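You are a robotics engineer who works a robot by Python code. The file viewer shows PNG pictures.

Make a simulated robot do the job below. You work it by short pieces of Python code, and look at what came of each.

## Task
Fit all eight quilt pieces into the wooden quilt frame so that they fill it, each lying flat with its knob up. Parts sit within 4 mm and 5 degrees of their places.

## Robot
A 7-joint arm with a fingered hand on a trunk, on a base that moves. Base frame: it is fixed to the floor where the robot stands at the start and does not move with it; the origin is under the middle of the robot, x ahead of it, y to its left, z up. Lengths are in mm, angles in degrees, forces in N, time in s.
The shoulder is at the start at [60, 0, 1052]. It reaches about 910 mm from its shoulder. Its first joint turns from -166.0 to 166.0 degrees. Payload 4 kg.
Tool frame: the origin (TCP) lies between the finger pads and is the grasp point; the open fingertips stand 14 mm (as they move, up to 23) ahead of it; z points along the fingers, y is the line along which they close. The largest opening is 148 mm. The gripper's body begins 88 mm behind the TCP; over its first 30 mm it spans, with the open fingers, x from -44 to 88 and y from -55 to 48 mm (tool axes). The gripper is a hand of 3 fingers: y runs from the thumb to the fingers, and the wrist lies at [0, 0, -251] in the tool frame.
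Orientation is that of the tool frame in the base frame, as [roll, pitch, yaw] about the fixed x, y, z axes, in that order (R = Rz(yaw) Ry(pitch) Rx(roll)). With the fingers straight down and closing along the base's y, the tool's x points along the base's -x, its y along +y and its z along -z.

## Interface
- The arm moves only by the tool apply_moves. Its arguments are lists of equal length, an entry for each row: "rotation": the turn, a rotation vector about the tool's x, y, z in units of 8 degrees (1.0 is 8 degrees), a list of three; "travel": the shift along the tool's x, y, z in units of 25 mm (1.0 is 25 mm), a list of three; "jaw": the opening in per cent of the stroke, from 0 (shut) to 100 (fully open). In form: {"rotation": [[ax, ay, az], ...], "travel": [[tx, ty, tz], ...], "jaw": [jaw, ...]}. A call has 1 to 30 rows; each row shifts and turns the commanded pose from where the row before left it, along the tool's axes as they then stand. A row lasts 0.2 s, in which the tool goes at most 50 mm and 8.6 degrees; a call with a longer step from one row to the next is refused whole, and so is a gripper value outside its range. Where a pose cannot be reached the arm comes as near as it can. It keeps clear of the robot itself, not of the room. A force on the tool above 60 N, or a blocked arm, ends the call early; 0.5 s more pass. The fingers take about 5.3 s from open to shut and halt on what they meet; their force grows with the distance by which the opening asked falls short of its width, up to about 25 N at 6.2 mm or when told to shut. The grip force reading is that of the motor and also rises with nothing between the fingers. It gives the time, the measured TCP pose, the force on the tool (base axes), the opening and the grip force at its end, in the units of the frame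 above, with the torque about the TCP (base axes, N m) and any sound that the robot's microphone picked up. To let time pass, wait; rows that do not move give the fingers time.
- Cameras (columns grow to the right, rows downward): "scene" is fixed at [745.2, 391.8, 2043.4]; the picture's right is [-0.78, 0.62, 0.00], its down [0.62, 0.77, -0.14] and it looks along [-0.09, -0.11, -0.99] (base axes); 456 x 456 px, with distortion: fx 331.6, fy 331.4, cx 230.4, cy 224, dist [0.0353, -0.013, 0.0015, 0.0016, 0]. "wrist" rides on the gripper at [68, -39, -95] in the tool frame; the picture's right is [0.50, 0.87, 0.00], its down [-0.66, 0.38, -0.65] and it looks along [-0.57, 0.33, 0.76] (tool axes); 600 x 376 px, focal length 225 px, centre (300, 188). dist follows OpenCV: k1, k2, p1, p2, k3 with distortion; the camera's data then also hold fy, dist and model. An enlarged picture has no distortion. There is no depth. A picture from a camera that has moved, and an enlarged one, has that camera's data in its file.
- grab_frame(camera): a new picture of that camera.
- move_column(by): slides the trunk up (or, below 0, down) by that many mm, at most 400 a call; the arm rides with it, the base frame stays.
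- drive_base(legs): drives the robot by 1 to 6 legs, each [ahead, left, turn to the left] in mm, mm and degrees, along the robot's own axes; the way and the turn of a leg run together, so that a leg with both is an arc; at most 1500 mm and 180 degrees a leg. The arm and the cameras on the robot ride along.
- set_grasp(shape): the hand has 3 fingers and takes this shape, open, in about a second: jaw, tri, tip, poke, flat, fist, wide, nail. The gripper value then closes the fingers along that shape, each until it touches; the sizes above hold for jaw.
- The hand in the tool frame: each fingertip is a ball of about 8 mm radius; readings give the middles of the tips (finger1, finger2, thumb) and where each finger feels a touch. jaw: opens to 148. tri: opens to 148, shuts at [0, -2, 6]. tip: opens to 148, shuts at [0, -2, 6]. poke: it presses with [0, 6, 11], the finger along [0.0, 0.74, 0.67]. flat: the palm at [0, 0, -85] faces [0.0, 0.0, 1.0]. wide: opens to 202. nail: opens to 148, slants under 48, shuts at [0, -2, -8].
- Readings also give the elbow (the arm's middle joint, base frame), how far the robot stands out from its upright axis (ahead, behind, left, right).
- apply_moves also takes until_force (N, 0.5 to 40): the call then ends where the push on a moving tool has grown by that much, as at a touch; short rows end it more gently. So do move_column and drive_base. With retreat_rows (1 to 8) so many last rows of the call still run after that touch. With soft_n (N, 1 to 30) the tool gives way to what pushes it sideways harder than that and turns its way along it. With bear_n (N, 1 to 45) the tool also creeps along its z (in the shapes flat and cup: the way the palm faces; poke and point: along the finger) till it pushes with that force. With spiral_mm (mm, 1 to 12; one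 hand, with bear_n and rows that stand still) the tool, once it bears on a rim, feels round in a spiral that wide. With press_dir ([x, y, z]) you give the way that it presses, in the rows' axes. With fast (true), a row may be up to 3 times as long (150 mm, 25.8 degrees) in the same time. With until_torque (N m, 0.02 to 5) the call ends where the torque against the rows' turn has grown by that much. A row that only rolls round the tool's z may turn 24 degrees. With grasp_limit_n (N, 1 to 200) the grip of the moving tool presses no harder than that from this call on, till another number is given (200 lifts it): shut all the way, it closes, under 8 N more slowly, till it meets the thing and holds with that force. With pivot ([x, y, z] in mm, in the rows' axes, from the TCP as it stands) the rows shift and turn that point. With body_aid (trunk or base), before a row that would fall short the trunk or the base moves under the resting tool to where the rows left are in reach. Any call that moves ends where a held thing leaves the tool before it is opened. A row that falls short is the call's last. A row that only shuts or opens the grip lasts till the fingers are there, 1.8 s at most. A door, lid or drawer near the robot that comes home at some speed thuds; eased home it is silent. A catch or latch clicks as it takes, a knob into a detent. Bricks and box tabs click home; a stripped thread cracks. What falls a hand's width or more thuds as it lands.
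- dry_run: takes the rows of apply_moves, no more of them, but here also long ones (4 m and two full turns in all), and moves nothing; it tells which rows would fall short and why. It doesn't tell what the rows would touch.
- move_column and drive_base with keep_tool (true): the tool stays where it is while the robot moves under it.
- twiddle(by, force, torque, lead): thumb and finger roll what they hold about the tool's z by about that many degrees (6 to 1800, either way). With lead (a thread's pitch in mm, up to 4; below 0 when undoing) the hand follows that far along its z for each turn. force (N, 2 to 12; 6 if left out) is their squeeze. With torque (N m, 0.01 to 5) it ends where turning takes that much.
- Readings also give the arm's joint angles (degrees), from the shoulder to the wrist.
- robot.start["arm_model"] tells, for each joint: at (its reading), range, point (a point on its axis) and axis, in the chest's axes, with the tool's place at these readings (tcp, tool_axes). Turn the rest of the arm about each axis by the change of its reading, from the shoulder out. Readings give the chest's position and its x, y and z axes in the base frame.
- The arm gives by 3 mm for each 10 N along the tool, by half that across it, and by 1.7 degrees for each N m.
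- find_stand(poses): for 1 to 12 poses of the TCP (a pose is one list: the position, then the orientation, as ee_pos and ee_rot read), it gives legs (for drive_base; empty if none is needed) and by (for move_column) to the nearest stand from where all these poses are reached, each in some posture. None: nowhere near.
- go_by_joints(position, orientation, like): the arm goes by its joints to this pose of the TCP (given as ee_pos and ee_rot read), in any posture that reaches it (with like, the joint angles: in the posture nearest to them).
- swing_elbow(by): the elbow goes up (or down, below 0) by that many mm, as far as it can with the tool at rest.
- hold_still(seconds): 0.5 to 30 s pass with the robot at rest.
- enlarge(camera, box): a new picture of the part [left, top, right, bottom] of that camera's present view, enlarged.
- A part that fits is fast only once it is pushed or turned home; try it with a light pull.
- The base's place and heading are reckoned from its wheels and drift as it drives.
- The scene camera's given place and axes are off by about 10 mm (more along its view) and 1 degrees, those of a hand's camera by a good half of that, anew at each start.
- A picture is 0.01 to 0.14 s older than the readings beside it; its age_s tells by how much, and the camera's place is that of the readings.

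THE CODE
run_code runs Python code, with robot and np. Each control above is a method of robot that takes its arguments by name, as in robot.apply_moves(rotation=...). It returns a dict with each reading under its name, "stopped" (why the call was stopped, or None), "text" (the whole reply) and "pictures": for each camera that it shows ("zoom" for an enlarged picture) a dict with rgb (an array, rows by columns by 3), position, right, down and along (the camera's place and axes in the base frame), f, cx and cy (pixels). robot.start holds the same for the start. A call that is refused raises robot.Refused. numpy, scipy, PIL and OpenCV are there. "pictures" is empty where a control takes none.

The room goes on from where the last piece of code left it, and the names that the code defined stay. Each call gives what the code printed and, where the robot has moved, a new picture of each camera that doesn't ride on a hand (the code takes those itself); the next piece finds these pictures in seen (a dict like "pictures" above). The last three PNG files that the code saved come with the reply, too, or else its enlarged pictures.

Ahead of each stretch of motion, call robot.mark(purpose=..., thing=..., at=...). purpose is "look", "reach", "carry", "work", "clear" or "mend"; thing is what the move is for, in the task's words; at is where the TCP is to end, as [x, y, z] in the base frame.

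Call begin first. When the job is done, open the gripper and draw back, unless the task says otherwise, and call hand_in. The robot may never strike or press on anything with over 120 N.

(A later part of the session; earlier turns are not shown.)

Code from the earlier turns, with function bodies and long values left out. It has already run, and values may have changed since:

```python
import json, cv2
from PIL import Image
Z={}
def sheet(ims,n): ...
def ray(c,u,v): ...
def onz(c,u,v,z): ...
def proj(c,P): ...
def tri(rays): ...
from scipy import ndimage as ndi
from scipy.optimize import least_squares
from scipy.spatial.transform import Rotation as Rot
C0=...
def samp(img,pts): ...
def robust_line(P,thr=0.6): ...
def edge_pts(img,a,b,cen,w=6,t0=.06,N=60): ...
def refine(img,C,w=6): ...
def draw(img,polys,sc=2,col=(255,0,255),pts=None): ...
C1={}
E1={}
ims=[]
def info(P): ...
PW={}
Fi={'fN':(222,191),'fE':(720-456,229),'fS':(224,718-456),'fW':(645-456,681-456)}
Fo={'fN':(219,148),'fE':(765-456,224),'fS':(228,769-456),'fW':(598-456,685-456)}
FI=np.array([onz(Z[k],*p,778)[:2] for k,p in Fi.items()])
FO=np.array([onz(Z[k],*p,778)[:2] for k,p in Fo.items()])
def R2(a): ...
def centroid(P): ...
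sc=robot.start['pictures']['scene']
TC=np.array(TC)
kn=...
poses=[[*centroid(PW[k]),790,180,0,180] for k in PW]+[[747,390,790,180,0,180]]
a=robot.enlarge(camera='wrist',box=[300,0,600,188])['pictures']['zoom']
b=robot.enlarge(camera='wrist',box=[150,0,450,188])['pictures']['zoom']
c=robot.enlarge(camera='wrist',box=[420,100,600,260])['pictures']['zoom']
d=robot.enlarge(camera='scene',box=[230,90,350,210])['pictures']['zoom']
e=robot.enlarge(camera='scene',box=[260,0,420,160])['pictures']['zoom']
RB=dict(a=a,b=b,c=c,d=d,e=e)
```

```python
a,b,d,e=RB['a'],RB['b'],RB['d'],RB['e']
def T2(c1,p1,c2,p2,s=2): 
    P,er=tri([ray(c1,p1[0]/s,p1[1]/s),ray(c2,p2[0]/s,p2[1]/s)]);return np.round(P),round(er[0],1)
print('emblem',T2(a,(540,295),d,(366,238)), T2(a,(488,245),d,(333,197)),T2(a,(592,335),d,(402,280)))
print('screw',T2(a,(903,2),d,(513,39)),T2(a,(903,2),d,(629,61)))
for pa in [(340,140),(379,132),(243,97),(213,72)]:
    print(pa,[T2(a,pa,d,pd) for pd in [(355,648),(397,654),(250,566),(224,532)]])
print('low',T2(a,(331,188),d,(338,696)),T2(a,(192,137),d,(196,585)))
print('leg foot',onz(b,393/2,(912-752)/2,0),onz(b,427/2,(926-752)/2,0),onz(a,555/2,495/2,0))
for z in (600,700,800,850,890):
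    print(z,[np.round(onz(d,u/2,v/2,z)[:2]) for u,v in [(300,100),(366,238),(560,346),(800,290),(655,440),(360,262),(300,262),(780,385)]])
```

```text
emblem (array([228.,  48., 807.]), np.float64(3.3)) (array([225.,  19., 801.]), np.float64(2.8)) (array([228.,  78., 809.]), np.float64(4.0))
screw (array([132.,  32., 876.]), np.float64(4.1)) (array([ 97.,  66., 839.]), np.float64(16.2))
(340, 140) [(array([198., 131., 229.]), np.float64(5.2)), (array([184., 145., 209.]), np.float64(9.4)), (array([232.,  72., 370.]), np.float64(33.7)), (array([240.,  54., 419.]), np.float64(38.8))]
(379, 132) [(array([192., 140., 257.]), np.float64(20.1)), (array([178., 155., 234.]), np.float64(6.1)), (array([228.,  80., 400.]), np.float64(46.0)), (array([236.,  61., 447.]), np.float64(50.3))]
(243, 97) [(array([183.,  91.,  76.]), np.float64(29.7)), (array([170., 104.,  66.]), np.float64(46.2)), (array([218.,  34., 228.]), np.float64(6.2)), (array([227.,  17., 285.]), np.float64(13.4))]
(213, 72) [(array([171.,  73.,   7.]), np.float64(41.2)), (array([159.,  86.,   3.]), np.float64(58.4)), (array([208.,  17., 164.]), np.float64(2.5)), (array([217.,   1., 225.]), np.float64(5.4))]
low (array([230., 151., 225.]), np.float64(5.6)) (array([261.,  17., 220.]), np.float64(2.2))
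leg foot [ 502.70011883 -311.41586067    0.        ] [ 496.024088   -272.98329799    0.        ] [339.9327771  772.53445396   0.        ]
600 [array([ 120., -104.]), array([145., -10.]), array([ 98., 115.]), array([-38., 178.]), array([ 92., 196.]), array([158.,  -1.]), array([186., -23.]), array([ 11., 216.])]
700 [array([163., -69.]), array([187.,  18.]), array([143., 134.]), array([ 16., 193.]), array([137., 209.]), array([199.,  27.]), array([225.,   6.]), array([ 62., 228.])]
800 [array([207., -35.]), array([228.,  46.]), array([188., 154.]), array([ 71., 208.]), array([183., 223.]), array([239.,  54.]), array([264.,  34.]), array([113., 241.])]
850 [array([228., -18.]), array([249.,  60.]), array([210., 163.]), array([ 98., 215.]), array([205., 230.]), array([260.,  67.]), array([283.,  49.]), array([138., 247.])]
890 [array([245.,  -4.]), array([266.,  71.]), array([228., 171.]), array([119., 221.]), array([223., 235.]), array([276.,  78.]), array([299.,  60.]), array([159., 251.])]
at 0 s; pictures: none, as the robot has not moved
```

```python
import time
print('column corner',onz(e,(1467-912)/2,410/2,876),onz(e,(1362-912)/2,305/2,876),'pole',onz(e,(1478-912)/2,520/2,876))
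names=list(PW)
CEN={k:centroid(PW[k]) for k in names}
SH={k:PW[k]-CEN[k] for k in names}
# edge i goes from vertex i to i+1 (clockwise seen from above). walls clockwise: 0:+y, 1:+x, 2:-y, 3:-x
WN=np.array([[0,1],[1,0],[0,-1],[-1,0]],float)
wall=[('green',0,0),('yellow',1,0),('yellow',2,1),('teal',0,1),('orange',2,1),('orange',3,2),('blue',1,2),('purple',2,2),('pink',1,2),('pink',2,3),('green',3,3)]
def ang(v): return np.degrees(np.arctan2(v[1],v[0]))
def place(S,p): return S@R2(p[2]).T+np.array(p[:2])
L0={};pos={w:-135. for w in range(4)}
for k,i,w in wall:
    S=SH[k];d=np.array([WN[w][1],-WN[w][0]]);ev=S[(i+1)%len(S)]-S[i]
    th=ang(d)-ang(ev);t=WN[w]*135+d*pos[w]-R2(th)@S[i];pos[w]+=np.linalg.norm(ev)+2.3
    if k not in L0 or np.linalg.norm(ev)>100:L0[k]=np.array([*t,th])
def pairs_of(SH,L):
    out=[]
    for a_ in names:
        for b_ in names:
            if a_>=b_: continue
            A=place(SH[a_],L[a_]);B=place(SH[b_],L[b_])
            for i in range(len(A)):
                for j in range(len(B)):
                    p,q=A[i],A[(i+1)%len(A)];r_,s_=B[j],B[(j+1)%len(B)]
                    l=np.linalg.norm(q-p);d=(q-p)/l;n=np.array([-d[1],d[0]]);d2=(s_-r_)/np.linalg.norm(s_-r_)
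                    if d@d2>-.99:continue
                    lo=max(0,(s_-p)@d);hi=min(l,(r_-p)@d)
                    if hi-lo>10 and abs(((r_+s_)/2-p)@n)<9: out.append((a_,i,b_,j))
    return out
best=None
oth=sum(abs(info(SH[k])[2])*L0[k][:2] for k in L0);t=-oth/abs(info(SH['red'])[2])
for th in range(0,360,2):
    L=dict(L0);L['red']=np.array([*t,th]);n=len(pairs_of(SH,L))
    if best is None or n>best[0]:best=(n,[th])
    elif n==best[0]:best[1].append(th)
print(best);L0['red']=np.array([*t,np.mean(best[1])]);PAIRS=pairs_of(SH,L0)
def gaps(SH,L,half):
    g={}
    for a_,i,b_,j in PAIRS:
        if a_ not in L or b_ not in L: continue
        A=place(SH[a_],L[a_]);B=place(SH[b_],L[b_])
        p,q=A[i],A[(i+1)%len(A)];r_,s_=B[j],B[(j+1)%len(B)]
        l=np.linalg.norm(q-p);d=(q-p)/l;n=np.array([-d[1],d[0]])
        ts,tr=(s_-p)@d,(r_-p)@d;lo=max(0,ts);hi=min(l,tr)
        g[(a_,b_)]=[((s_+(r_-s_)*(t-ts)/(tr-ts))-p)@n for t in (lo,hi)]
    for k,i,w in wall:
        if k not in L: continue
        A=place(SH[k],L[k]);g[(k,w)]=[half-A[i]@WN[w],half-A[(i+1)%len(A)]@WN[w]]
    return g
def solve_layout(SH):
    def res(x):
        L={k:x[3*i:3*i+3] for i,k in enumerate(names)};g=gaps(SH,L,x[-1])
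        return np.concatenate([np.array(v)-(x[-2] if isinstance(k[1],str) else 0) for k,v in g.items()])
    r=least_squares(res,np.r_[np.concatenate([L0[k] for k in names]),2,135])
    return {k:r.x[3*i:3*i+3] for i,k in enumerate(names)},r.x[-2],r.x[-1],np.abs(r.fun).max()
LAY,gp,hf,mx=solve_layout(SH);print('gap',gp,'half',hf,'maxres',mx)
for k,v in gaps(SH,LAY,hf).items():print(k,np.round(v,2))
FC=FO.mean(0);FA=np.mean([ang(FO[2]-FO[1]),ang(FO[3]-FO[0]),ang(FO[1]-FO[0])-90,ang(FO[2]-FO[3])-90]);print(FC,FA)
wrap=lambda a:(a+180)%360-180
COL={'orange':(255,140,0),'green':(50,170,80),'red':(220,40,40),'pink':(230,130,170),'purple':(110,50,160),'teal':(20,170,170),'yellow':(240,210,40),'blue':(30,70,170)}
ims=[]
for q in range(4):
    im=np.full((400,400,3),255,np.uint8)
    print(q,{k:(tuple(np.round(R2(-11.6)@(FC+R2(FA+90*q)@LAY[k][:2])).astype(int).tolist()),round(wrap(LAY[k][2]+FA+90*q))) for k in names})
    for k in names:
        P=place(SH[k],LAY[k])@R2(90*q).T;cv2.fillPoly(im,[np.round(np.c_[200-1.3*P[:,1],200-1.3*P[:,0]]).astype(np.int32)],COL[k])
    ims.append(im)
Image.fromarray(np.hstack(ims)).save('a.png')
```

```text
column corner [-96.50278971 102.15920863 876.        ] [-92.24348095   1.69706174 876.        ] pole [-50.10111957 165.08242306 876.        ]
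(13, [182, 184, 186])
gap 0.5132171786185027 half 133.10901470794485 maxres 0.5380386108201378
('orange', 'teal') [0.41 0.56]
('green', 'red') [0.74 0.85]
('green', 'pink') [0.54 0.93]
('green', 'yellow') [0.33 0.07]
('red', 'teal') [0.91 0.7 ]
('red', 'yellow') [0.2  0.22]
('pink', 'red') [0.49 0.46]
('pink', 'purple') [0.5  0.61]
('purple', 'red') [0.58 0.38]
('teal', 'yellow') [0.58 0.62]
('blue', 'orange') [0.34 0.48]
('blue', 'red') [0.65 0.03]
('blue', 'purple') [0.91 0.25]
('green', 0) [ 0.46 -0.13]
('yellow', 0) [-0.22 -0.09]
('yellow', 1) [-0.2  -0.26]
('teal', 1) [0.38 0.22]
('orange', 1) [-0.1  -0.08]
('orange', 2) [-0.12  0.14]
('blue', 2) [-0.54  0.38]
('purple', 2) [-0.02 -0.06]
('pink', 2) [0.06 0.18]
('pink', 3) [0.04 0.26]
('green', 3) [-0.1  -0.23]
[747.42024176 389.98155999] 11.59244292398483
0 {'orange': ((912, 173), -9), 'green': ((723, 301), -109), 'red': ((806, 227), -159), 'pink': ((705, 179), 145), 'purple': ((762, 138), -159), 'teal': ((902, 275), -174), 'yellow': ((837, 328), -21), 'blue': ((855, 144), -110)}
1 {'orange': ((869, 333), 81), 'green': ((742, 144), -19), 'red': ((815, 228), -69), 'pink': ((863, 126), -125), 'purple': ((904, 184), -69), 'teal': ((767, 323), -84), 'yellow': ((714, 258), 69), 'blue': ((898, 276), -20)}
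2 {'orange': ((709, 290), 171), 'green': ((898, 163), 71), 'red': ((815, 236), 21), 'pink': ((916, 284), -35), 'purple': ((859, 325), 21), 'teal': ((720, 188), 6), 'yellow': ((784, 135), 159), 'blue': ((766, 319), 70)}
3 {'orange': ((752, 130), -99), 'green': ((880, 319), 161), 'red': ((806, 236), 111), 'pink': ((758, 338), 55), 'purple': ((717, 280), 111), 'teal': ((854, 141), 96), 'yellow': ((907, 205), -111), 'blue': ((723, 187), 160)}
at 0 s; pictures: a.png
```

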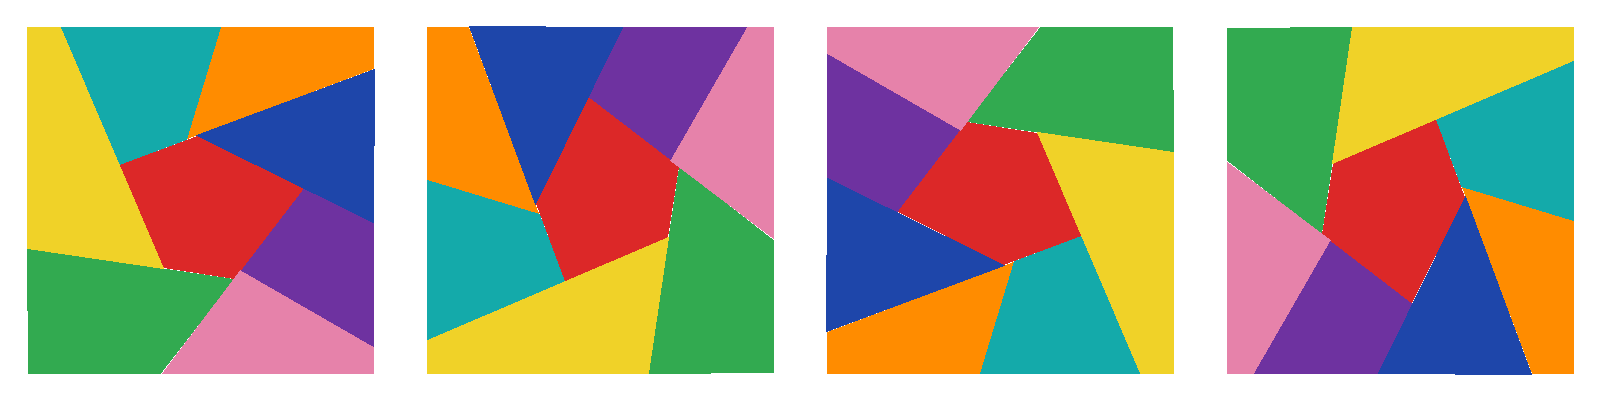

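```python
for z in (30,80,150):
    print(z,[np.round(onz(d,u/2,v/2,z)[:2]) for u,v in [(625,700),(515,790),(385,730),(85,310),(110,425),(690,560),(735,470),(200,180),(300,147)]]) if isinstance(d,dict) else None
d=RB['d']
for z in (30,80,150):
    print(z,[np.round(onz(d,u/2,v/2,z)[:2]).tolist() for u,v in [(625,700),(515,790),(385,730),(85,310),(110,425),(690,560),(735,470),(200,180),(300,147)]])
Q=1
TGT={k:FC+R2(FA+90*Q)@LAY[k][:2] for k in names};DTH={k:wrap(LAY[k][2]+FA+90*Q) for k in names}
A_=['orange','green','pink','purple','red','teal']
ps=[[*CEN[k],790,180,0,160] for k in A_]+[[*TGT[k],795,180,0,wrap(160+DTH[k])] for k in A_]
print(robot.find_stand(poses=ps)['text'])
B_=['yellow','blue']
ps=[[*CEN[k],790,180,0,120] for k in B_]+[[*TGT[k],795,180,0,wrap(120+DTH[k])] for k in B_]
print(robot.find_stand(poses=ps)['text'])
g=robot.enlarge(camera='scene',box=[340,260,440,360])['pictures']['zoom']
```

```text
30 [[-1.0, 272.0], [118.0, 274.0], [169.0, 169.0], [134.0, -267.0], [181.0, -175.0], [-121.0, 215.0], [-201.0, 179.0], [-15.0, -296.0], [-100.0, -266.0]]
80 [[17.0, 275.0], [134.0, 276.0], [183.0, 174.0], [149.0, -250.0], [195.0, -161.0], [-99.0, 219.0], [-177.0, 185.0], [4.0, -279.0], [-79.0, -250.0]]
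150 [[43.0, 279.0], [156.0, 281.0], [203.0, 182.0], [170.0, -227.0], [215.0, -141.0], [-69.0, 225.0], [-144.0, 192.0], [30.0, -255.0], [-50.0, -227.0]]
legs: [[375.0, 150.0, 0.0]]
by: -200.0
legs: [[300.0, 450.0, 0.0]]
by: 100.0
at 0 s; pictures: scene, 043_zoom.png
```

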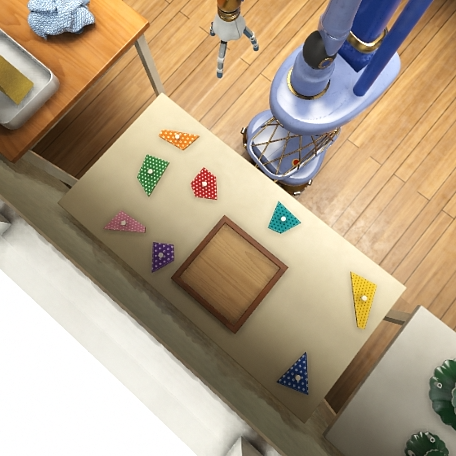

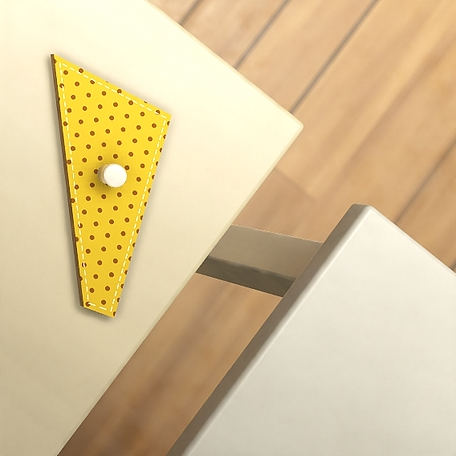

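```python
a=RB['a']
def line3(c1,p1,q1,c2,p2,q2,s=2):
    o1,d1=ray(c1,p1[0]/s,p1[1]/s);_,e1=ray(c1,q1[0]/s,q1[1]/s);n=np.cross(d1,e1)
    out=[]
    for p in (p2,q2):
        o,dd=ray(c2,p[0]/s,p[1]/s);out.append(np.round(o+dd*((o1-o)@n)/(dd@n)))
    return out
print(line3(a,(340,140),(370,0),d,(355,648),(447,315)))
print(line3(a,(243,97),(365,5),d,(250,566),(640,392)))
print(line3(a,(213,72),(230,0),d,(224,532),(360,262)))
print(line3(a,(379,132),(436,65),d,(397,654),(655,440)))
print(T2(a,(368,3),d,(400,502)))
g=robot.enlarge(camera='scene',box=[255,105,345,195])['pictures']['zoom']
Image.fromarray(cv2.resize(g['rgb'],None,fx=2,fy=2,interpolation=cv2.INTER_CUBIC)).save('a.png')
```

```text
[array([212., 133., 258.]), array([ 33.,  -0., 348.])]
[array([224.,  32., 229.]), array([-34., 129., 353.])]
[array([230.,   5., 255.]), array([ 35., -83., 297.])]
[array([186., 154., 242.]), array([-38., 156., 312.])]
(array([120.,  72., 275.]), np.float64(1.7))
at 0 s; pictures: a.png
```

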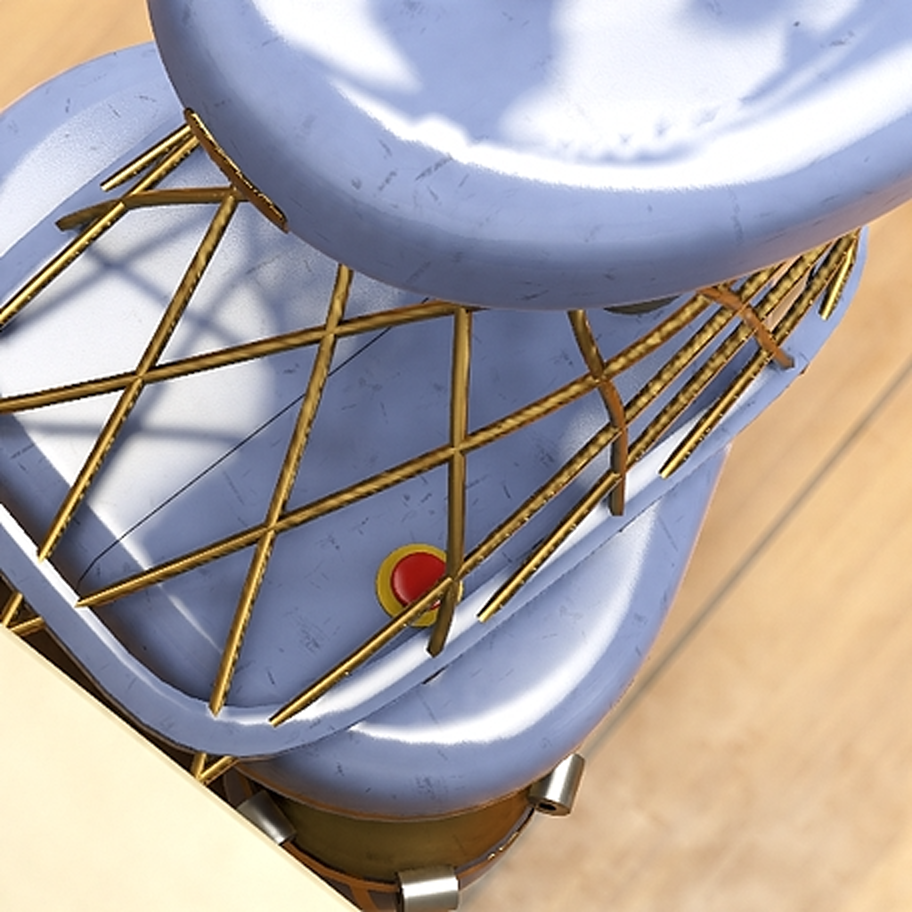

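```python
def mosaic(s=3):
    base=robot.grab_frame(camera='wrist')['pictures']['wrist']
    W,H=600*s,376*s;out=np.zeros((H,W,3),np.float32);wt=np.zeros((H,W,1),np.float32)
    f=base['f']*s;cx=300*s-.5;cy=188*s-.5
    bw,bh=600/s,376/s
    for x0 in np.linspace(0,600-bw,s+1):
        for y0 in np.linspace(0,376-bh,s+1):
            z=robot.enlarge(camera='wrist',box=[float(x0),float(y0),float(x0+bw),float(y0+bh)])['pictures']['zoom']
            k=f/z['f'];M=np.array([[k,0,cx-k*(z['cx']-.5)],[0,k,cy-k*(z['cy']-.5)]])
            h,w_=z['rgb'].shape[:2];ww=np.outer(np.minimum(np.arange(h),np.arange(h)[::-1])+.01,np.minimum(np.arange(w_),np.arange(w_)[::-1])+.01).astype(np.float32)
            im=cv2.warpAffine(z['rgb'].astype(np.float32),M,(W,H),flags=cv2.INTER_CUBIC,borderMode=cv2.BORDER_REPLICATE)
            ww=cv2.warpAffine(ww,M,(W,H))[...,None];out+=im*ww;wt+=ww
    c={k:base[k] for k in('position','right','down','along')}
    c.update(rgb=np.clip(out/np.maximum(wt,1e-9),0,255).astype(np.uint8),f=f,cx=cx,cy=cy,small=base['rgb'])
    return c
def brief(r): print({k:r.get(k) for k in ('stopped','time_s','ee_pos','ee_rot','wrist_force','opening','gripper_force','fingertips','joint angles','trunk travel left (down, up)','robot x, y, heading')})
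SHOTS={}
SHOTS['start']=dict(cam=mosaic(4),r=robot.start,stand=0)
robot.mark(purpose='reach',thing='orange quilt piece',at=[576,-158,790])
r=robot.move_column(by=100);brief(r)
SHOTS['up']=dict(cam=mosaic(4),r=r,stand=0)
Image.fromarray(SHOTS['up']['cam']['rgb']).resize((1500,940),Image.LANCZOS).save('a.png')
```

```text
{'stopped': None, 'time_s': 1.8, 'ee_pos': [316.6, -149.4, 1208.3], 'ee_rot': [-180.0, 0.1, 179.9], 'wrist_force': [-1.1, 0.4, -0.2], 'opening': 147.9, 'gripper_force': 0.1, 'fingertips': [[71.3, 41.1, 6.0], [-70.5, 41.1, 6.0], [0.0, -82.4, 6.2]], 'joint angles': [20.6, -11.0, -8.1, 112.4, -1.6, 78.5, -118.3], 'trunk travel left (down, up)': [-587.0, 3.0], 'robot x, y, heading': [2.5, -4.1, -0.1]}
at 2 s; pictures: scene, a.png
```

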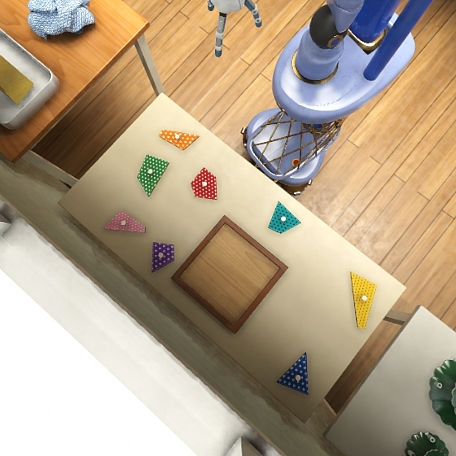

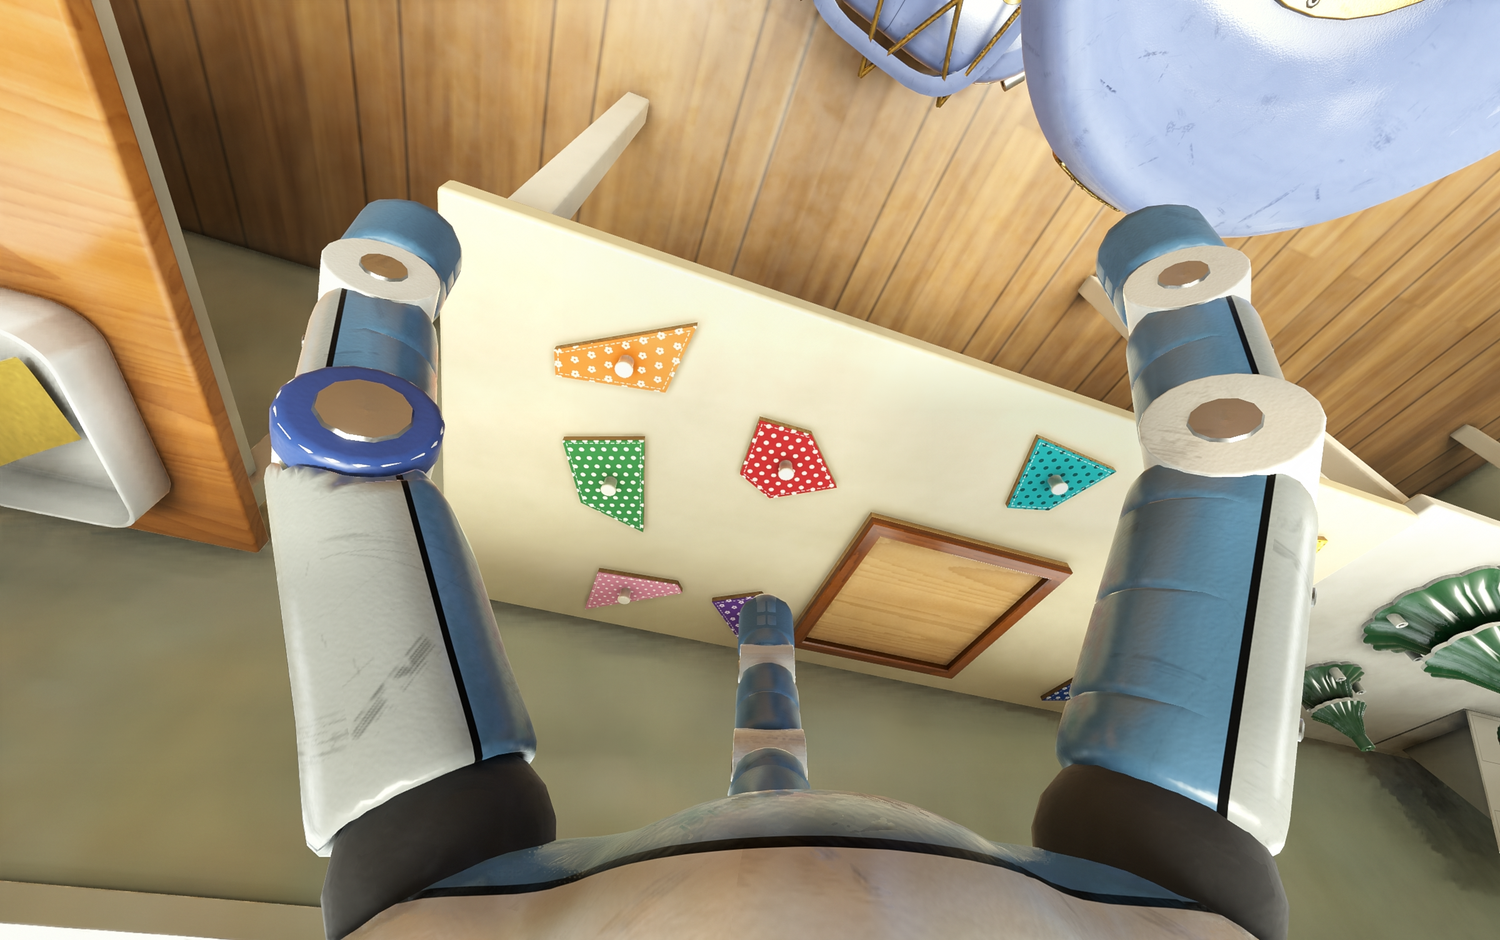

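```python
g=robot.enlarge(camera='scene',box=[255,80,355,180])['pictures']['zoom']
Image.fromarray(cv2.resize(g['rgb'],None,fx=2,fy=2,interpolation=cv2.INTER_CUBIC)).save('a.png')
# more pictures of the frame and table corners for later calibration
for k,(u,v) in {'fC':(230,274),'t0':(162,100),'t1':(400,287),'t2':(307,412),'t3':(68,203)}.items():
    Z[k]=robot.enlarge(camera='scene',box=[u-38,v-38,u+38,v+38] if k!='fC' else [u-64,v-64,u+64,v+64])['pictures']['zoom']
c=SHOTS['up']['cam']['rgb'];Image.fromarray(cv2.resize(c[800:1100,1260:1730],None,fx=3,fy=3,interpolation=cv2.INTER_CUBIC)).save('b.png')
```

```text
at 2 s; pictures: a.png, b.png
```

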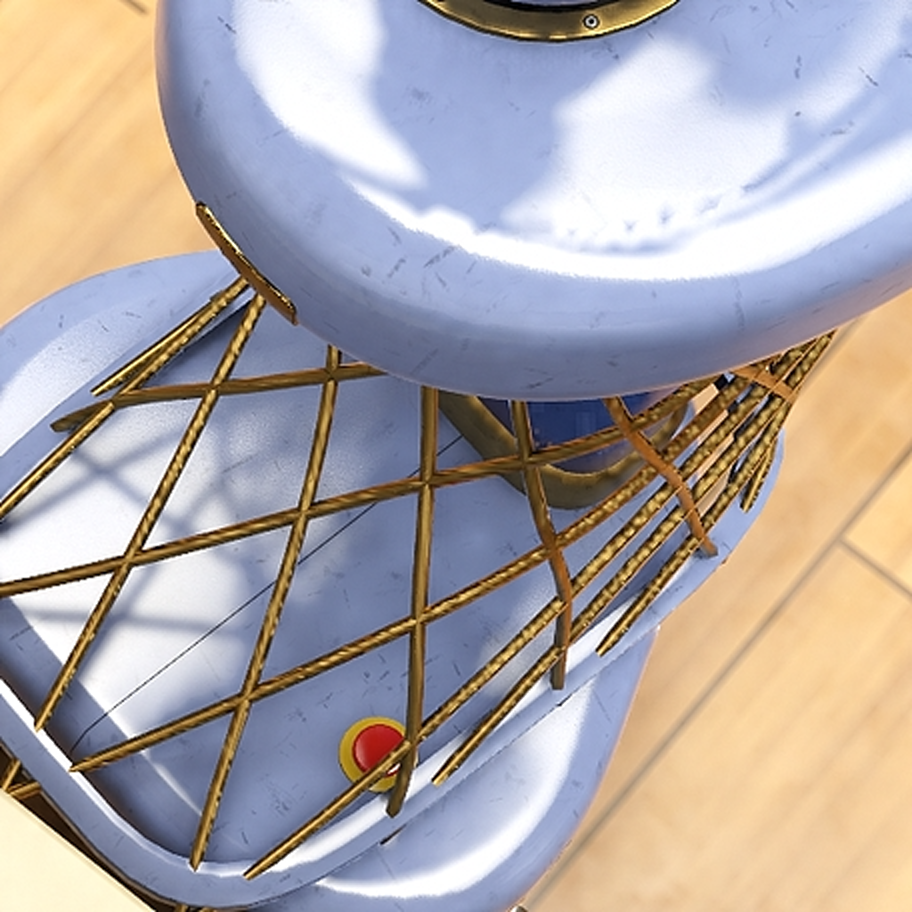

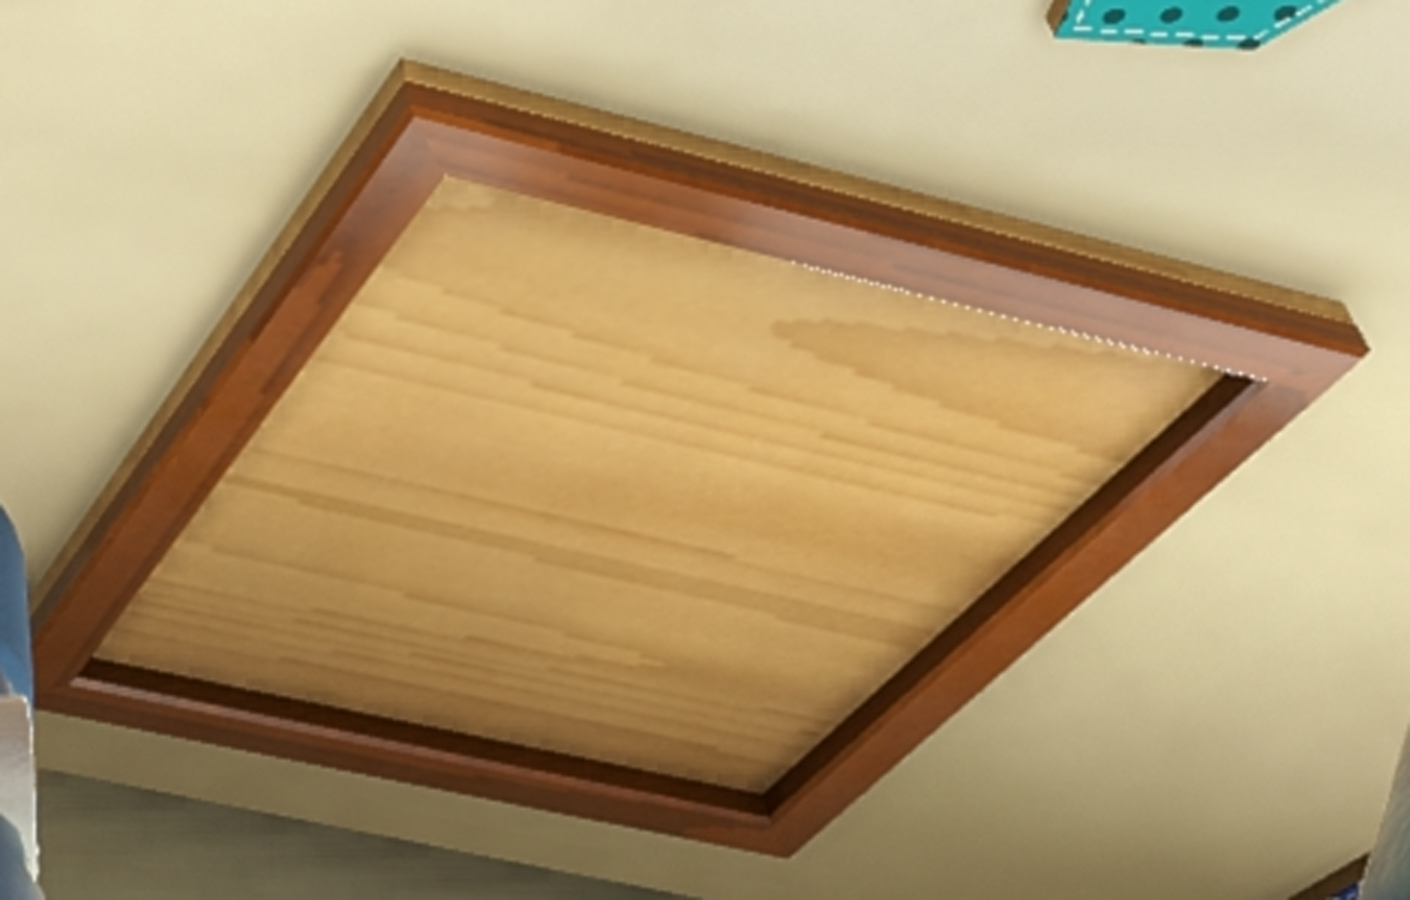

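```python
robot.mark(purpose='reach',thing='orange quilt piece',at=[576,-158,790])
r=robot.drive_base(legs=[[295,92,0]]);brief(r);print(r['chest position'],r['chest axes'])
SHOTS['A']=dict(cam=mosaic(4),r=r,stand=1)
Image.fromarray(SHOTS['A']['cam']['rgb']).resize((1500,940),Image.LANCZOS).save('a.png')
```

```text
{'stopped': None, 'time_s': 4.6, 'ee_pos': [603.4, -56.3, 1209.0], 'ee_rot': [180.0, 0.0, -179.4], 'wrist_force': [-0.5, 0.1, 0.2], 'opening': 147.9, 'gripper_force': 0.0, 'fingertips': [[71.3, 41.1, 6.0], [-70.5, 41.1, 6.0], [0.0, -82.4, 6.2]], 'joint angles': [20.6, -11.0, -8.1, 112.4, -1.6, 78.5, -118.3], 'trunk travel left (down, up)': [-586.0, 4.0], 'robot x, y, heading': [289.2, 90.8, 0.5]}
[285.0, 89.2, 1151.0] [[1.0, 0.0091, -0.0003], [-0.0091, 1.0, 0.0], [0.0003, 0.0, 1.0]]
at 5 s; pictures: scene, a.png
```

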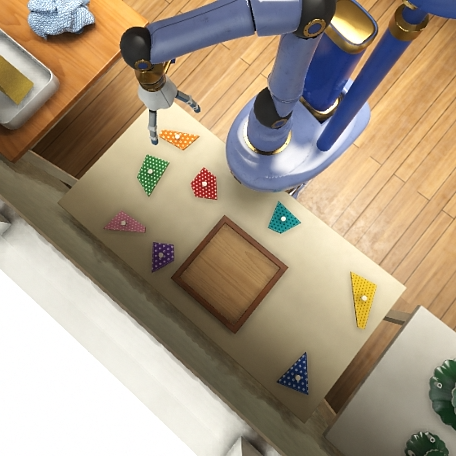

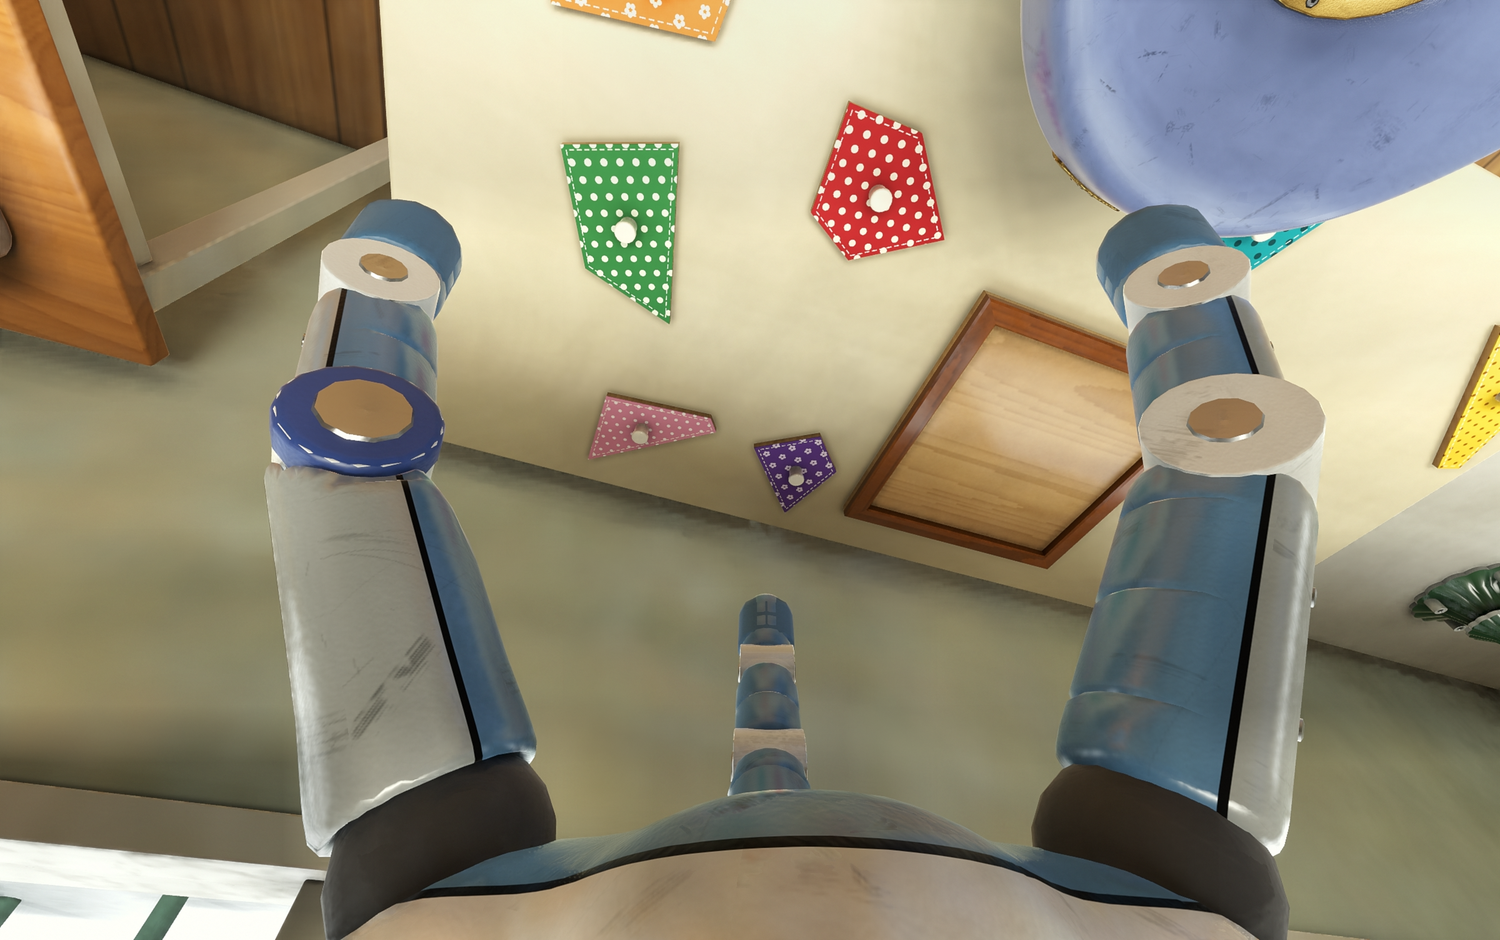

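```python
def H(R=np.eye(3),t=(0,0,0)):
    M=np.eye(4);M[:3,:3]=R;M[:3,3]=t;return M
def Hv(x): return H(Rot.from_rotvec(np.radians(x[3:6])).as_matrix(),x[:3])
def vH(M): return np.r_[M[:3,3],np.degrees(Rot.from_matrix(M[:3,:3]).as_rotvec())]
def H2(p,z=0): return Hv([p[0],p[1],z,0,0,p[2]])
inv=np.linalg.inv
def ap(M,P): return np.asarray(P)@M[:3,:3].T+M[:3,3]
def camH(c):
    R=np.array([c['right'],c['down'],c['along']]).T;U,_,V=np.linalg.svd(R);return H(U@V,c['position'])
def eeH(r): return H(Rot.from_euler('xyz',r['ee_rot'],degrees=True).as_matrix(),r['ee_pos'])
def Kof(c): return (c['f'],c['cx'],c['cy']) if 'small' in c else (c['f'],c['cx']-.5,c['cy']-.5)
def pj(c,M,P):  # M: object -> camera
    f,cx,cy=Kof(c);q=ap(M,np.atleast_2d(P));return np.c_[cx+f*q[:,0]/q[:,2],cy+f*q[:,1]/q[:,2]]
def rays(c,uv):
    f,cx,cy=Kof(c);uv=np.atleast_2d(uv);return np.c_[(uv[:,0]-cx)/f,(uv[:,1]-cy)/f,np.ones(len(uv))]
def bp(c,M,uv,z=0):
    Mi=inv(M);d=rays(c,uv)@Mi[:3,:3].T;o=Mi[:3,3];return o+d*((z-o[2])/d[:,2:3])
def lres(c,M,A,B,uv):
    n=np.cross(ap(M,A),ap(M,B));return rays(c,uv)@n/np.hypot(n[0],n[1])*c['f']
def P3(S,z=0): return np.c_[S,np.full(len(S),float(z))]
HUE={}
def hsv(p): return cv2.cvtColor((np.asarray(p,np.float32)/255).reshape(-1,1,3),cv2.COLOR_RGB2HSV).reshape(np.shape(p))
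for k in names:
    m=np.zeros((456,456),np.uint8);cv2.fillPoly(m,[C1[k].astype(np.int32)],1);HUE[k]=hsv(np.median(Z[k]['rgb'][m>0],0))
print(HUE)
def iscol(k,p):
    h=hsv(p);return (np.abs(wrap(h[...,0]-HUE[k][0]))<(12 if k in('orange','yellow') else 20))&(h[...,1]>HUE[k][1]*.7)&(h[...,2]>(.5 if k in('orange','yellow') else .15))
def samp(img,pts):
    return cv2.remap(img,pts[...,0].astype(np.float32),pts[...,1].astype(np.float32),cv2.INTER_LINEAR,borderMode=cv2.BORDER_REPLICATE).astype(float)
def piece_edges(c,M,k,S,w=6,thr=.7,mask=None,step=1.5):
    img=c['rgb'];Hh,Ww=img.shape[:2];V=P3(S);out=[];cen=pj(c,M,V.mean(0))[0]
    for i in range(len(V)):
        A,B=V[i],V[(i+1)%len(V)];l=np.linalg.norm(B-A);ts=np.arange(2,l-2,step)/l
        Pw=A+np.outer(ts,B-A);Pw=Pw[ap(M,Pw)[:,2]>20]
        if len(Pw)<6: continue
        base=pj(c,M,Pw);ok=(base[:,0]>w+3)&(base[:,0]<Ww-w-4)&(base[:,1]>w+3)&(base[:,1]<Hh-w-4);base=base[ok];Pw=Pw[ok]
        if mask is not None and len(base): ok=mask[base[:,1].astype(int),base[:,0].astype(int)]==0;base=base[ok];Pw=Pw[ok]
        if len(base)<6: continue
        dd=base[-1]-base[0];dd/=np.linalg.norm(dd);n=np.array([-dd[1],dd[0]])
        if n@(base[0]-pj(c,M,Pw[0]*.98+.02*V.mean(0))[0])<0:n=-n
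        s=np.arange(-w-3,w+3.01,.25);pr=samp(img,base[:,None,:]+s[None,:,None]*n);m=iscol(k,pr);pts=[]
        for j in range(len(base)):
            idx=np.where(m[j,:-10])[0]
            if len(idx)<8: continue
            lo,hi=max(0,j-3),j+4;half=len(s)//2
            mm=m[lo:hi].copy();mm[:,max(idx[0]+8,int(np.median(idx))):]=False
            col=np.median(pr[lo:hi][mm],0);dist=np.linalg.norm(pr[j]-col,axis=1)
            ok=np.where(dist<22)[0]
            if len(ok)<6 or ok[-1]>=len(s)-10: continue
            e_=ok[-1]
            if dist[max(0,e_-6):e_+1].max()>60: continue
            top=dist[e_:e_+9].max()
            if top<45: continue
            h=top/2;kk=e_
            while dist[kk]<h:kk+=1
            pts.append(base[j]+n*(s[kk-1]+.25*(h-dist[kk-1])/(dist[kk]-dist[kk-1])))
        if len(pts)<6: continue
        _,_,Qq=robust_line(np.array(pts),thr)
        if len(Qq)>=6 and len(Qq)>.4*len(pts): out.append((i,Qq))
    return out
def fit_pose(c,M,obs,fs=1.):   # obs: list of (A,B,uv)
    f=lambda x:np.concatenate([lres(c,Hv(x)@M,A,B,uv) for A,B,uv in obs]+[x*1e-2])
    r=least_squares(f,np.zeros(6),loss='soft_l1',f_scale=fs);r=least_squares(f,r.x,loss='cauchy',f_scale=fs)
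    return Hv(r.x)@M,np.median(np.abs(r.fun))
XN=inv(eeH(SHOTS['A']['r']))@camH(SHOTS['A']['cam']);print(np.round(XN,4))
man={'start':{'orange':[(420,325),(548,305),(524,360),(420,345)],'green':[(430,401),(505,401),(505,474),(449,451)],'red':[(591,427),(609,386),(654,394),(677,438),(617,446)]},
'up':{'orange':[(554,349),(696,326),(665,392),(555,374)],'green':[(562,440),(645,440),(644,531),(585,507)],'red':[(741,474),(760,421),(813,432),(836,487),(772,498)]},
'A':{'green':[(560,145),(679,144),(669,323),(585,267)],'red':[(811,212),(849,101),(923,133),(944,239),(848,260)],'purple':[(754,447),(820,437),(837,470),(786,512)]}}
vis={'start':['orange','green','red','pink','teal'],'up':['orange','green','red','pink','teal'],'A':['orange','green','red','pink','purple','yellow']}
for sn,mm in man.items():
    c=SHOTS[sn]['cam'];M=inv(camH(c))@H(t=(0,0,773));sc_=2 if sn=='start' else 1.6;O=[];U=[]
    for k,ps in mm.items():
        ps=np.array(ps)*sc_;q=pj(c,M,P3(PW[k]));q=q-q.mean(0)+ps.mean(0)
        for p in ps: O.append(P3(PW[k])[np.argmin(np.linalg.norm(q-p,axis=1))]);U.append(p)
    x=least_squares(lambda x:(pj(c,Hv(x)@M,np.array(O))-U).ravel(),np.zeros(6));M=Hv(x.x)@M
    for w in (8,4,3):
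        E={k:piece_edges(c,M,k,PW[k],w) for k in vis[sn]}
        M,er=fit_pose(c,M,[(P3(PW[k])[i],P3(PW[k])[(i+1)%len(PW[k])],uv) for k in E for i,uv in E[k]])
    SHOTS[sn].update(M=M,E=E);print(sn,er,{k:[len(u) for _,u in E[k]] for k in E},np.round(vH(inv(camH(c))@H(t=(0,0,773))@inv(M)),2))
c=SHOTS['A']['cam'];Image.fromarray(draw(c['rgb'],[pj(c,SHOTS['A']['M'],P3(PW[k])) for k in vis['A']],1)[0:950,800:1900]).save('a.png')
```

```text
{'orange': array([28.995213  ,  0.83266926,  0.9843137 ], dtype=float32), 'green': array([125.39326  ,   0.5144508,   0.6784314], dtype=float32), 'red': array([359.63635  ,   0.7603686,   0.8509804], dtype=float32), 'pink': array([351.8919    ,   0.36097553,   0.8039216 ], dtype=float32), 'purple': array([276.99997   ,   0.5263156 ,   0.44705883], dtype=float32), 'teal': array([179.99998   ,   0.7784809 ,   0.61960787], dtype=float32), 'yellow': array([47.684204 ,  0.7851239,  0.9490196], dtype=float32), 'blue': array([221.31148  ,   0.6777776,   0.3529412], dtype=float32)}
[[ 4.98600e-01 -6.57100e-01 -5.65400e-01  6.76131e+01]
 [ 8.66900e-01  3.76300e-01  3.27000e-01 -3.90941e+01]
 [-2.10000e-03 -6.53100e-01  7.57300e-01 -9.45000e+01]
 [ 0.00000e+00  0.00000e+00  0.00000e+00  1.00000e+00]]
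start 0.3210639785436871 {'orange': [77, 42, 39, 10], 'green': [28, 75, 15, 50], 'red': [22, 56, 26, 16, 40], 'pink': [60, 11, 19, 35], 'teal': [6, 19, 58]} [ -3.03 -15.14   8.23  -0.52  -0.36  -0.64]
up 0.33868984860926826 {'orange': [78, 42, 49, 11], 'green': [28, 67, 12, 50], 'red': [22, 57, 24, 20, 41], 'pink': [59, 11, 31, 31], 'teal': [65, 30, 19, 56]} [ -4.09 -13.37   4.64  -0.52  -0.42  -0.64]
A 0.43348751302383287 {'orange': [13, 58], 'green': [28, 81, 44, 51], 'red': [28, 58, 42, 22, 44], 'pink': [65, 11, 47, 50], 'purple': [37, 23, 39, 52], 'yellow': [10, 13]} [-5.34 -5.92 12.74 -0.63 -0.44 -0.79]
at 5 s; pictures: a.png
```

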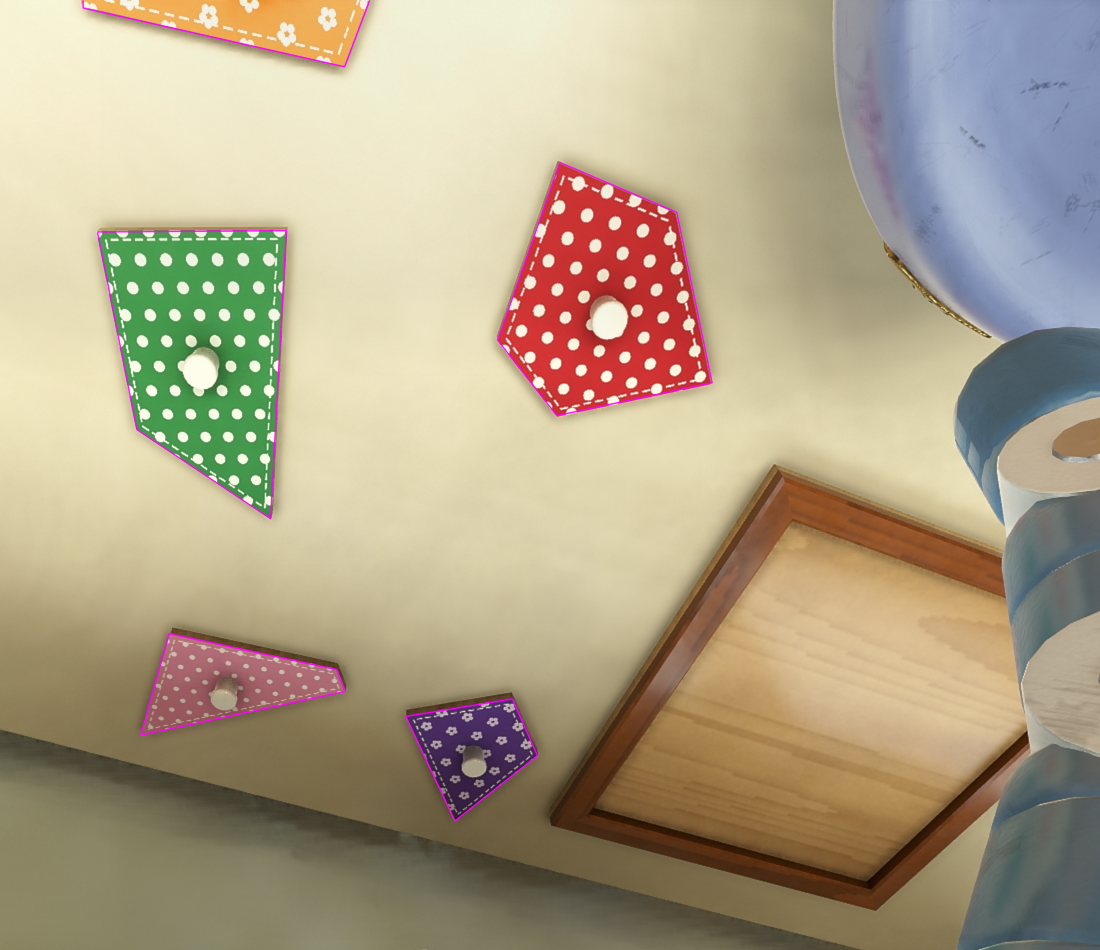

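```python
MS=inv(camH(Z['red']))@H(t=(0,0,773))   # table frame T (z=0: tops of pieces on the table) -> scene camera
ES={k:piece_edges(Z[k],MS,k,PW[k],3,.5,step=1) for k in names}
PW0={k:PW[k].copy() for k in names};SCALE=1.
def BA():
    global MS,PW,CEN,SH
    sn=[s for s in SHOTS if SHOTS[s].get('E')];idx={};n=0
    for k in names: idx[k]=n;n+=PW[k].size
    def un(x):
        P={k:PW[k]+x[idx[k]:idx[k]+PW[k].size].reshape(-1,2) for k in names}
        return P,Hv(x[n:n+6])@MS,{s:Hv(x[n+6+6*i:n+12+6*i])@SHOTS[s]['M'] for i,s in enumerate(sn)}
    def res(x):
        P,ms,mw=un(x);o=[]
        for k in names:
            V=P3(P[k]);o+=[lres(Z[k],ms,V[i],V[(i+1)%len(V)],uv)-x[-1] for i,uv in ES[k]];o.append((P[k]-PW0[k]).ravel()*.05)
        for s in sn:
            for k,E in SHOTS[s]['E'].items():
                V=P3(P[k]);o+=[(lres(SHOTS[s]['cam'],mw[s],V[i],V[(i+1)%len(V)],uv)-x[-2])*.8 for i,uv in E]
        o.append(x[-2:]*10);return np.concatenate(o)
    r=least_squares(res,np.zeros(n+6+6*len(sn)+2),loss='soft_l1',f_scale=.4,max_nfev=25,x_scale='jac')
    PW,MS,mw=un(r.x)
    for s in sn:SHOTS[s]['M']=mw[s]
    CEN={k:centroid(PW[k]) for k in names};SH={k:PW[k]-CEN[k] for k in names}
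    print('BA med',np.median(np.abs(r.fun)).round(3),'bias px',r.x[-2:].round(2))
X0=H(camH(dict(right=[.5,.866,0],down=[-.6556,.3785,-.6535],along=[-.566,.3268,.757],position=[0,0,0]))[:3,:3],[68,-39.3,-95])
def toolH(s):
    a=camH(s['cam'])@inv(X0);b=eeH(s['r']);return a@Hv(.5*vH(inv(a)@b))
EXTRA=[]
def handeye(verbose=True):
    global X,WT,SCALE
    sn=[s for s in SHOTS if 'M' in SHOTS[s]];st=sorted({SHOTS[s]['stand'] for s in sn})
    def un(x): return X0@Hv(x[:6]),1+x[6]/100,{t:H(t=(700,200,0))@Hv([x[10+3*i],x[11+3*i],773+x[7],x[8],x[9],x[12+3*i]])@H(t=(-700,-200,0)) for i,t in enumerate(st)}
    def scl(M,s): M=M.copy();M[:3,3]*=s;return M
    def errs(x):
        X,s,W=un(x);return {k:vH(inv(toolH(SHOTS[k]))@W[SHOTS[k]['stand']]@inv(scl(SHOTS[k]['M'],s))@inv(X)) for k in sn}
    def res(x):
        X,s,W=un(x);o=[e/np.array([.7,.7,.7,.15,.15,.15]) for e in errs(x).values()]
        o+=[x[:3]/5,x[3:6]/.6,x[8:10]/.15,vH(inv(camH(Z['red']))@W[0]@inv(scl(MS,s)))/np.array([10,10,20,1,1,1])]+[f(X,s,W) for f in EXTRA]
        return np.concatenate(o)
    r=least_squares(res,np.zeros(10+3*len(st)));X,SCALE,WT=un(r.x);sd=np.sqrt(np.diag(inv(r.jac.T@r.jac)))
    if verbose:
        print('x',r.x.round(2));print('sd',sd.round(2))
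        for k,e in errs(r.x).items():print(' ',k,e.round(2))
np.set_printoptions(suppress=True,linewidth=180)
t0=time.time();BA();handeye();print(time.time()-t0)
for k in names: print(k,info(PW[k]*SCALE),ap(WT[1],np.r_[CEN[k]*SCALE,0]).round(1))
```

```text
BA med 0.116 bias px [0.19 0.03]
x [-0.96  1.36 -0.25 -0.49 -0.6  -0.4  -3.76 31.14  0.03  0.03 19.4  -2.98 -0.47 18.07 -3.99 -0.37]
sd [4.63 4.79 4.69 0.14 0.32 0.34 0.73 6.33 0.13 0.11 5.8  5.6  0.44 6.99 4.86 0.47]
  start [-0.19  0.45  0.23 -0.1   0.03 -0.  ]
  up [ 0.16 -0.45 -0.43 -0.11  0.05  0.01]
  A [-0.   -0.    0.19  0.23 -0.13  0.  ]
6.872417449951172
orange (array([147.9,  86.2, 114.1,  31. ]), array([110.5,  53. , 106.5,  89.9]), -6865) [ 569.6 -156.6  804. ]
green (array([ 93.7, 155.6,  89.8,  98.9]), array([ 90. ,  81.6,  60.6, 127.8]), -10717) [ 733.6 -111.4  803.9]
red (array([62.1, 87.8, 83.6, 53.5, 82.5]), array([ 87.2, 133. ,  78.7, 119.6, 121.5]), -8844) [604.5  56.3 804.1]
pink (array([113.9,  19.5, 157.7,  96.2]), array([ 98. , 119.5,  90.3,  52.2]), -6964) [929.  -14.6 803.9]
purple (array([ 76.5,  57.2,  91.8, 113.4]), array([ 82.1, 101.6, 116.2,  60. ]), -6649) [892.8 166.6 804. ]
teal (array([117.1,  85.8,  53. , 109.8]), array([ 66.9,  73.4, 127.4,  92.3]), -7723) [461.3 343.4 804.4]
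yellow (array([101.2, 162.6,  24.1, 193.2]), array([ 58.4,  98.4,  90.3, 112.9]), -10281) [424.6 737.5 804.6]
blue (array([138.3, 113.6, 145. ]), array([47.2, 69.5, 63.3]), -7355) [778.5 791.3 804.5]
at 5 s; pictures: none, as the robot has not moved
```

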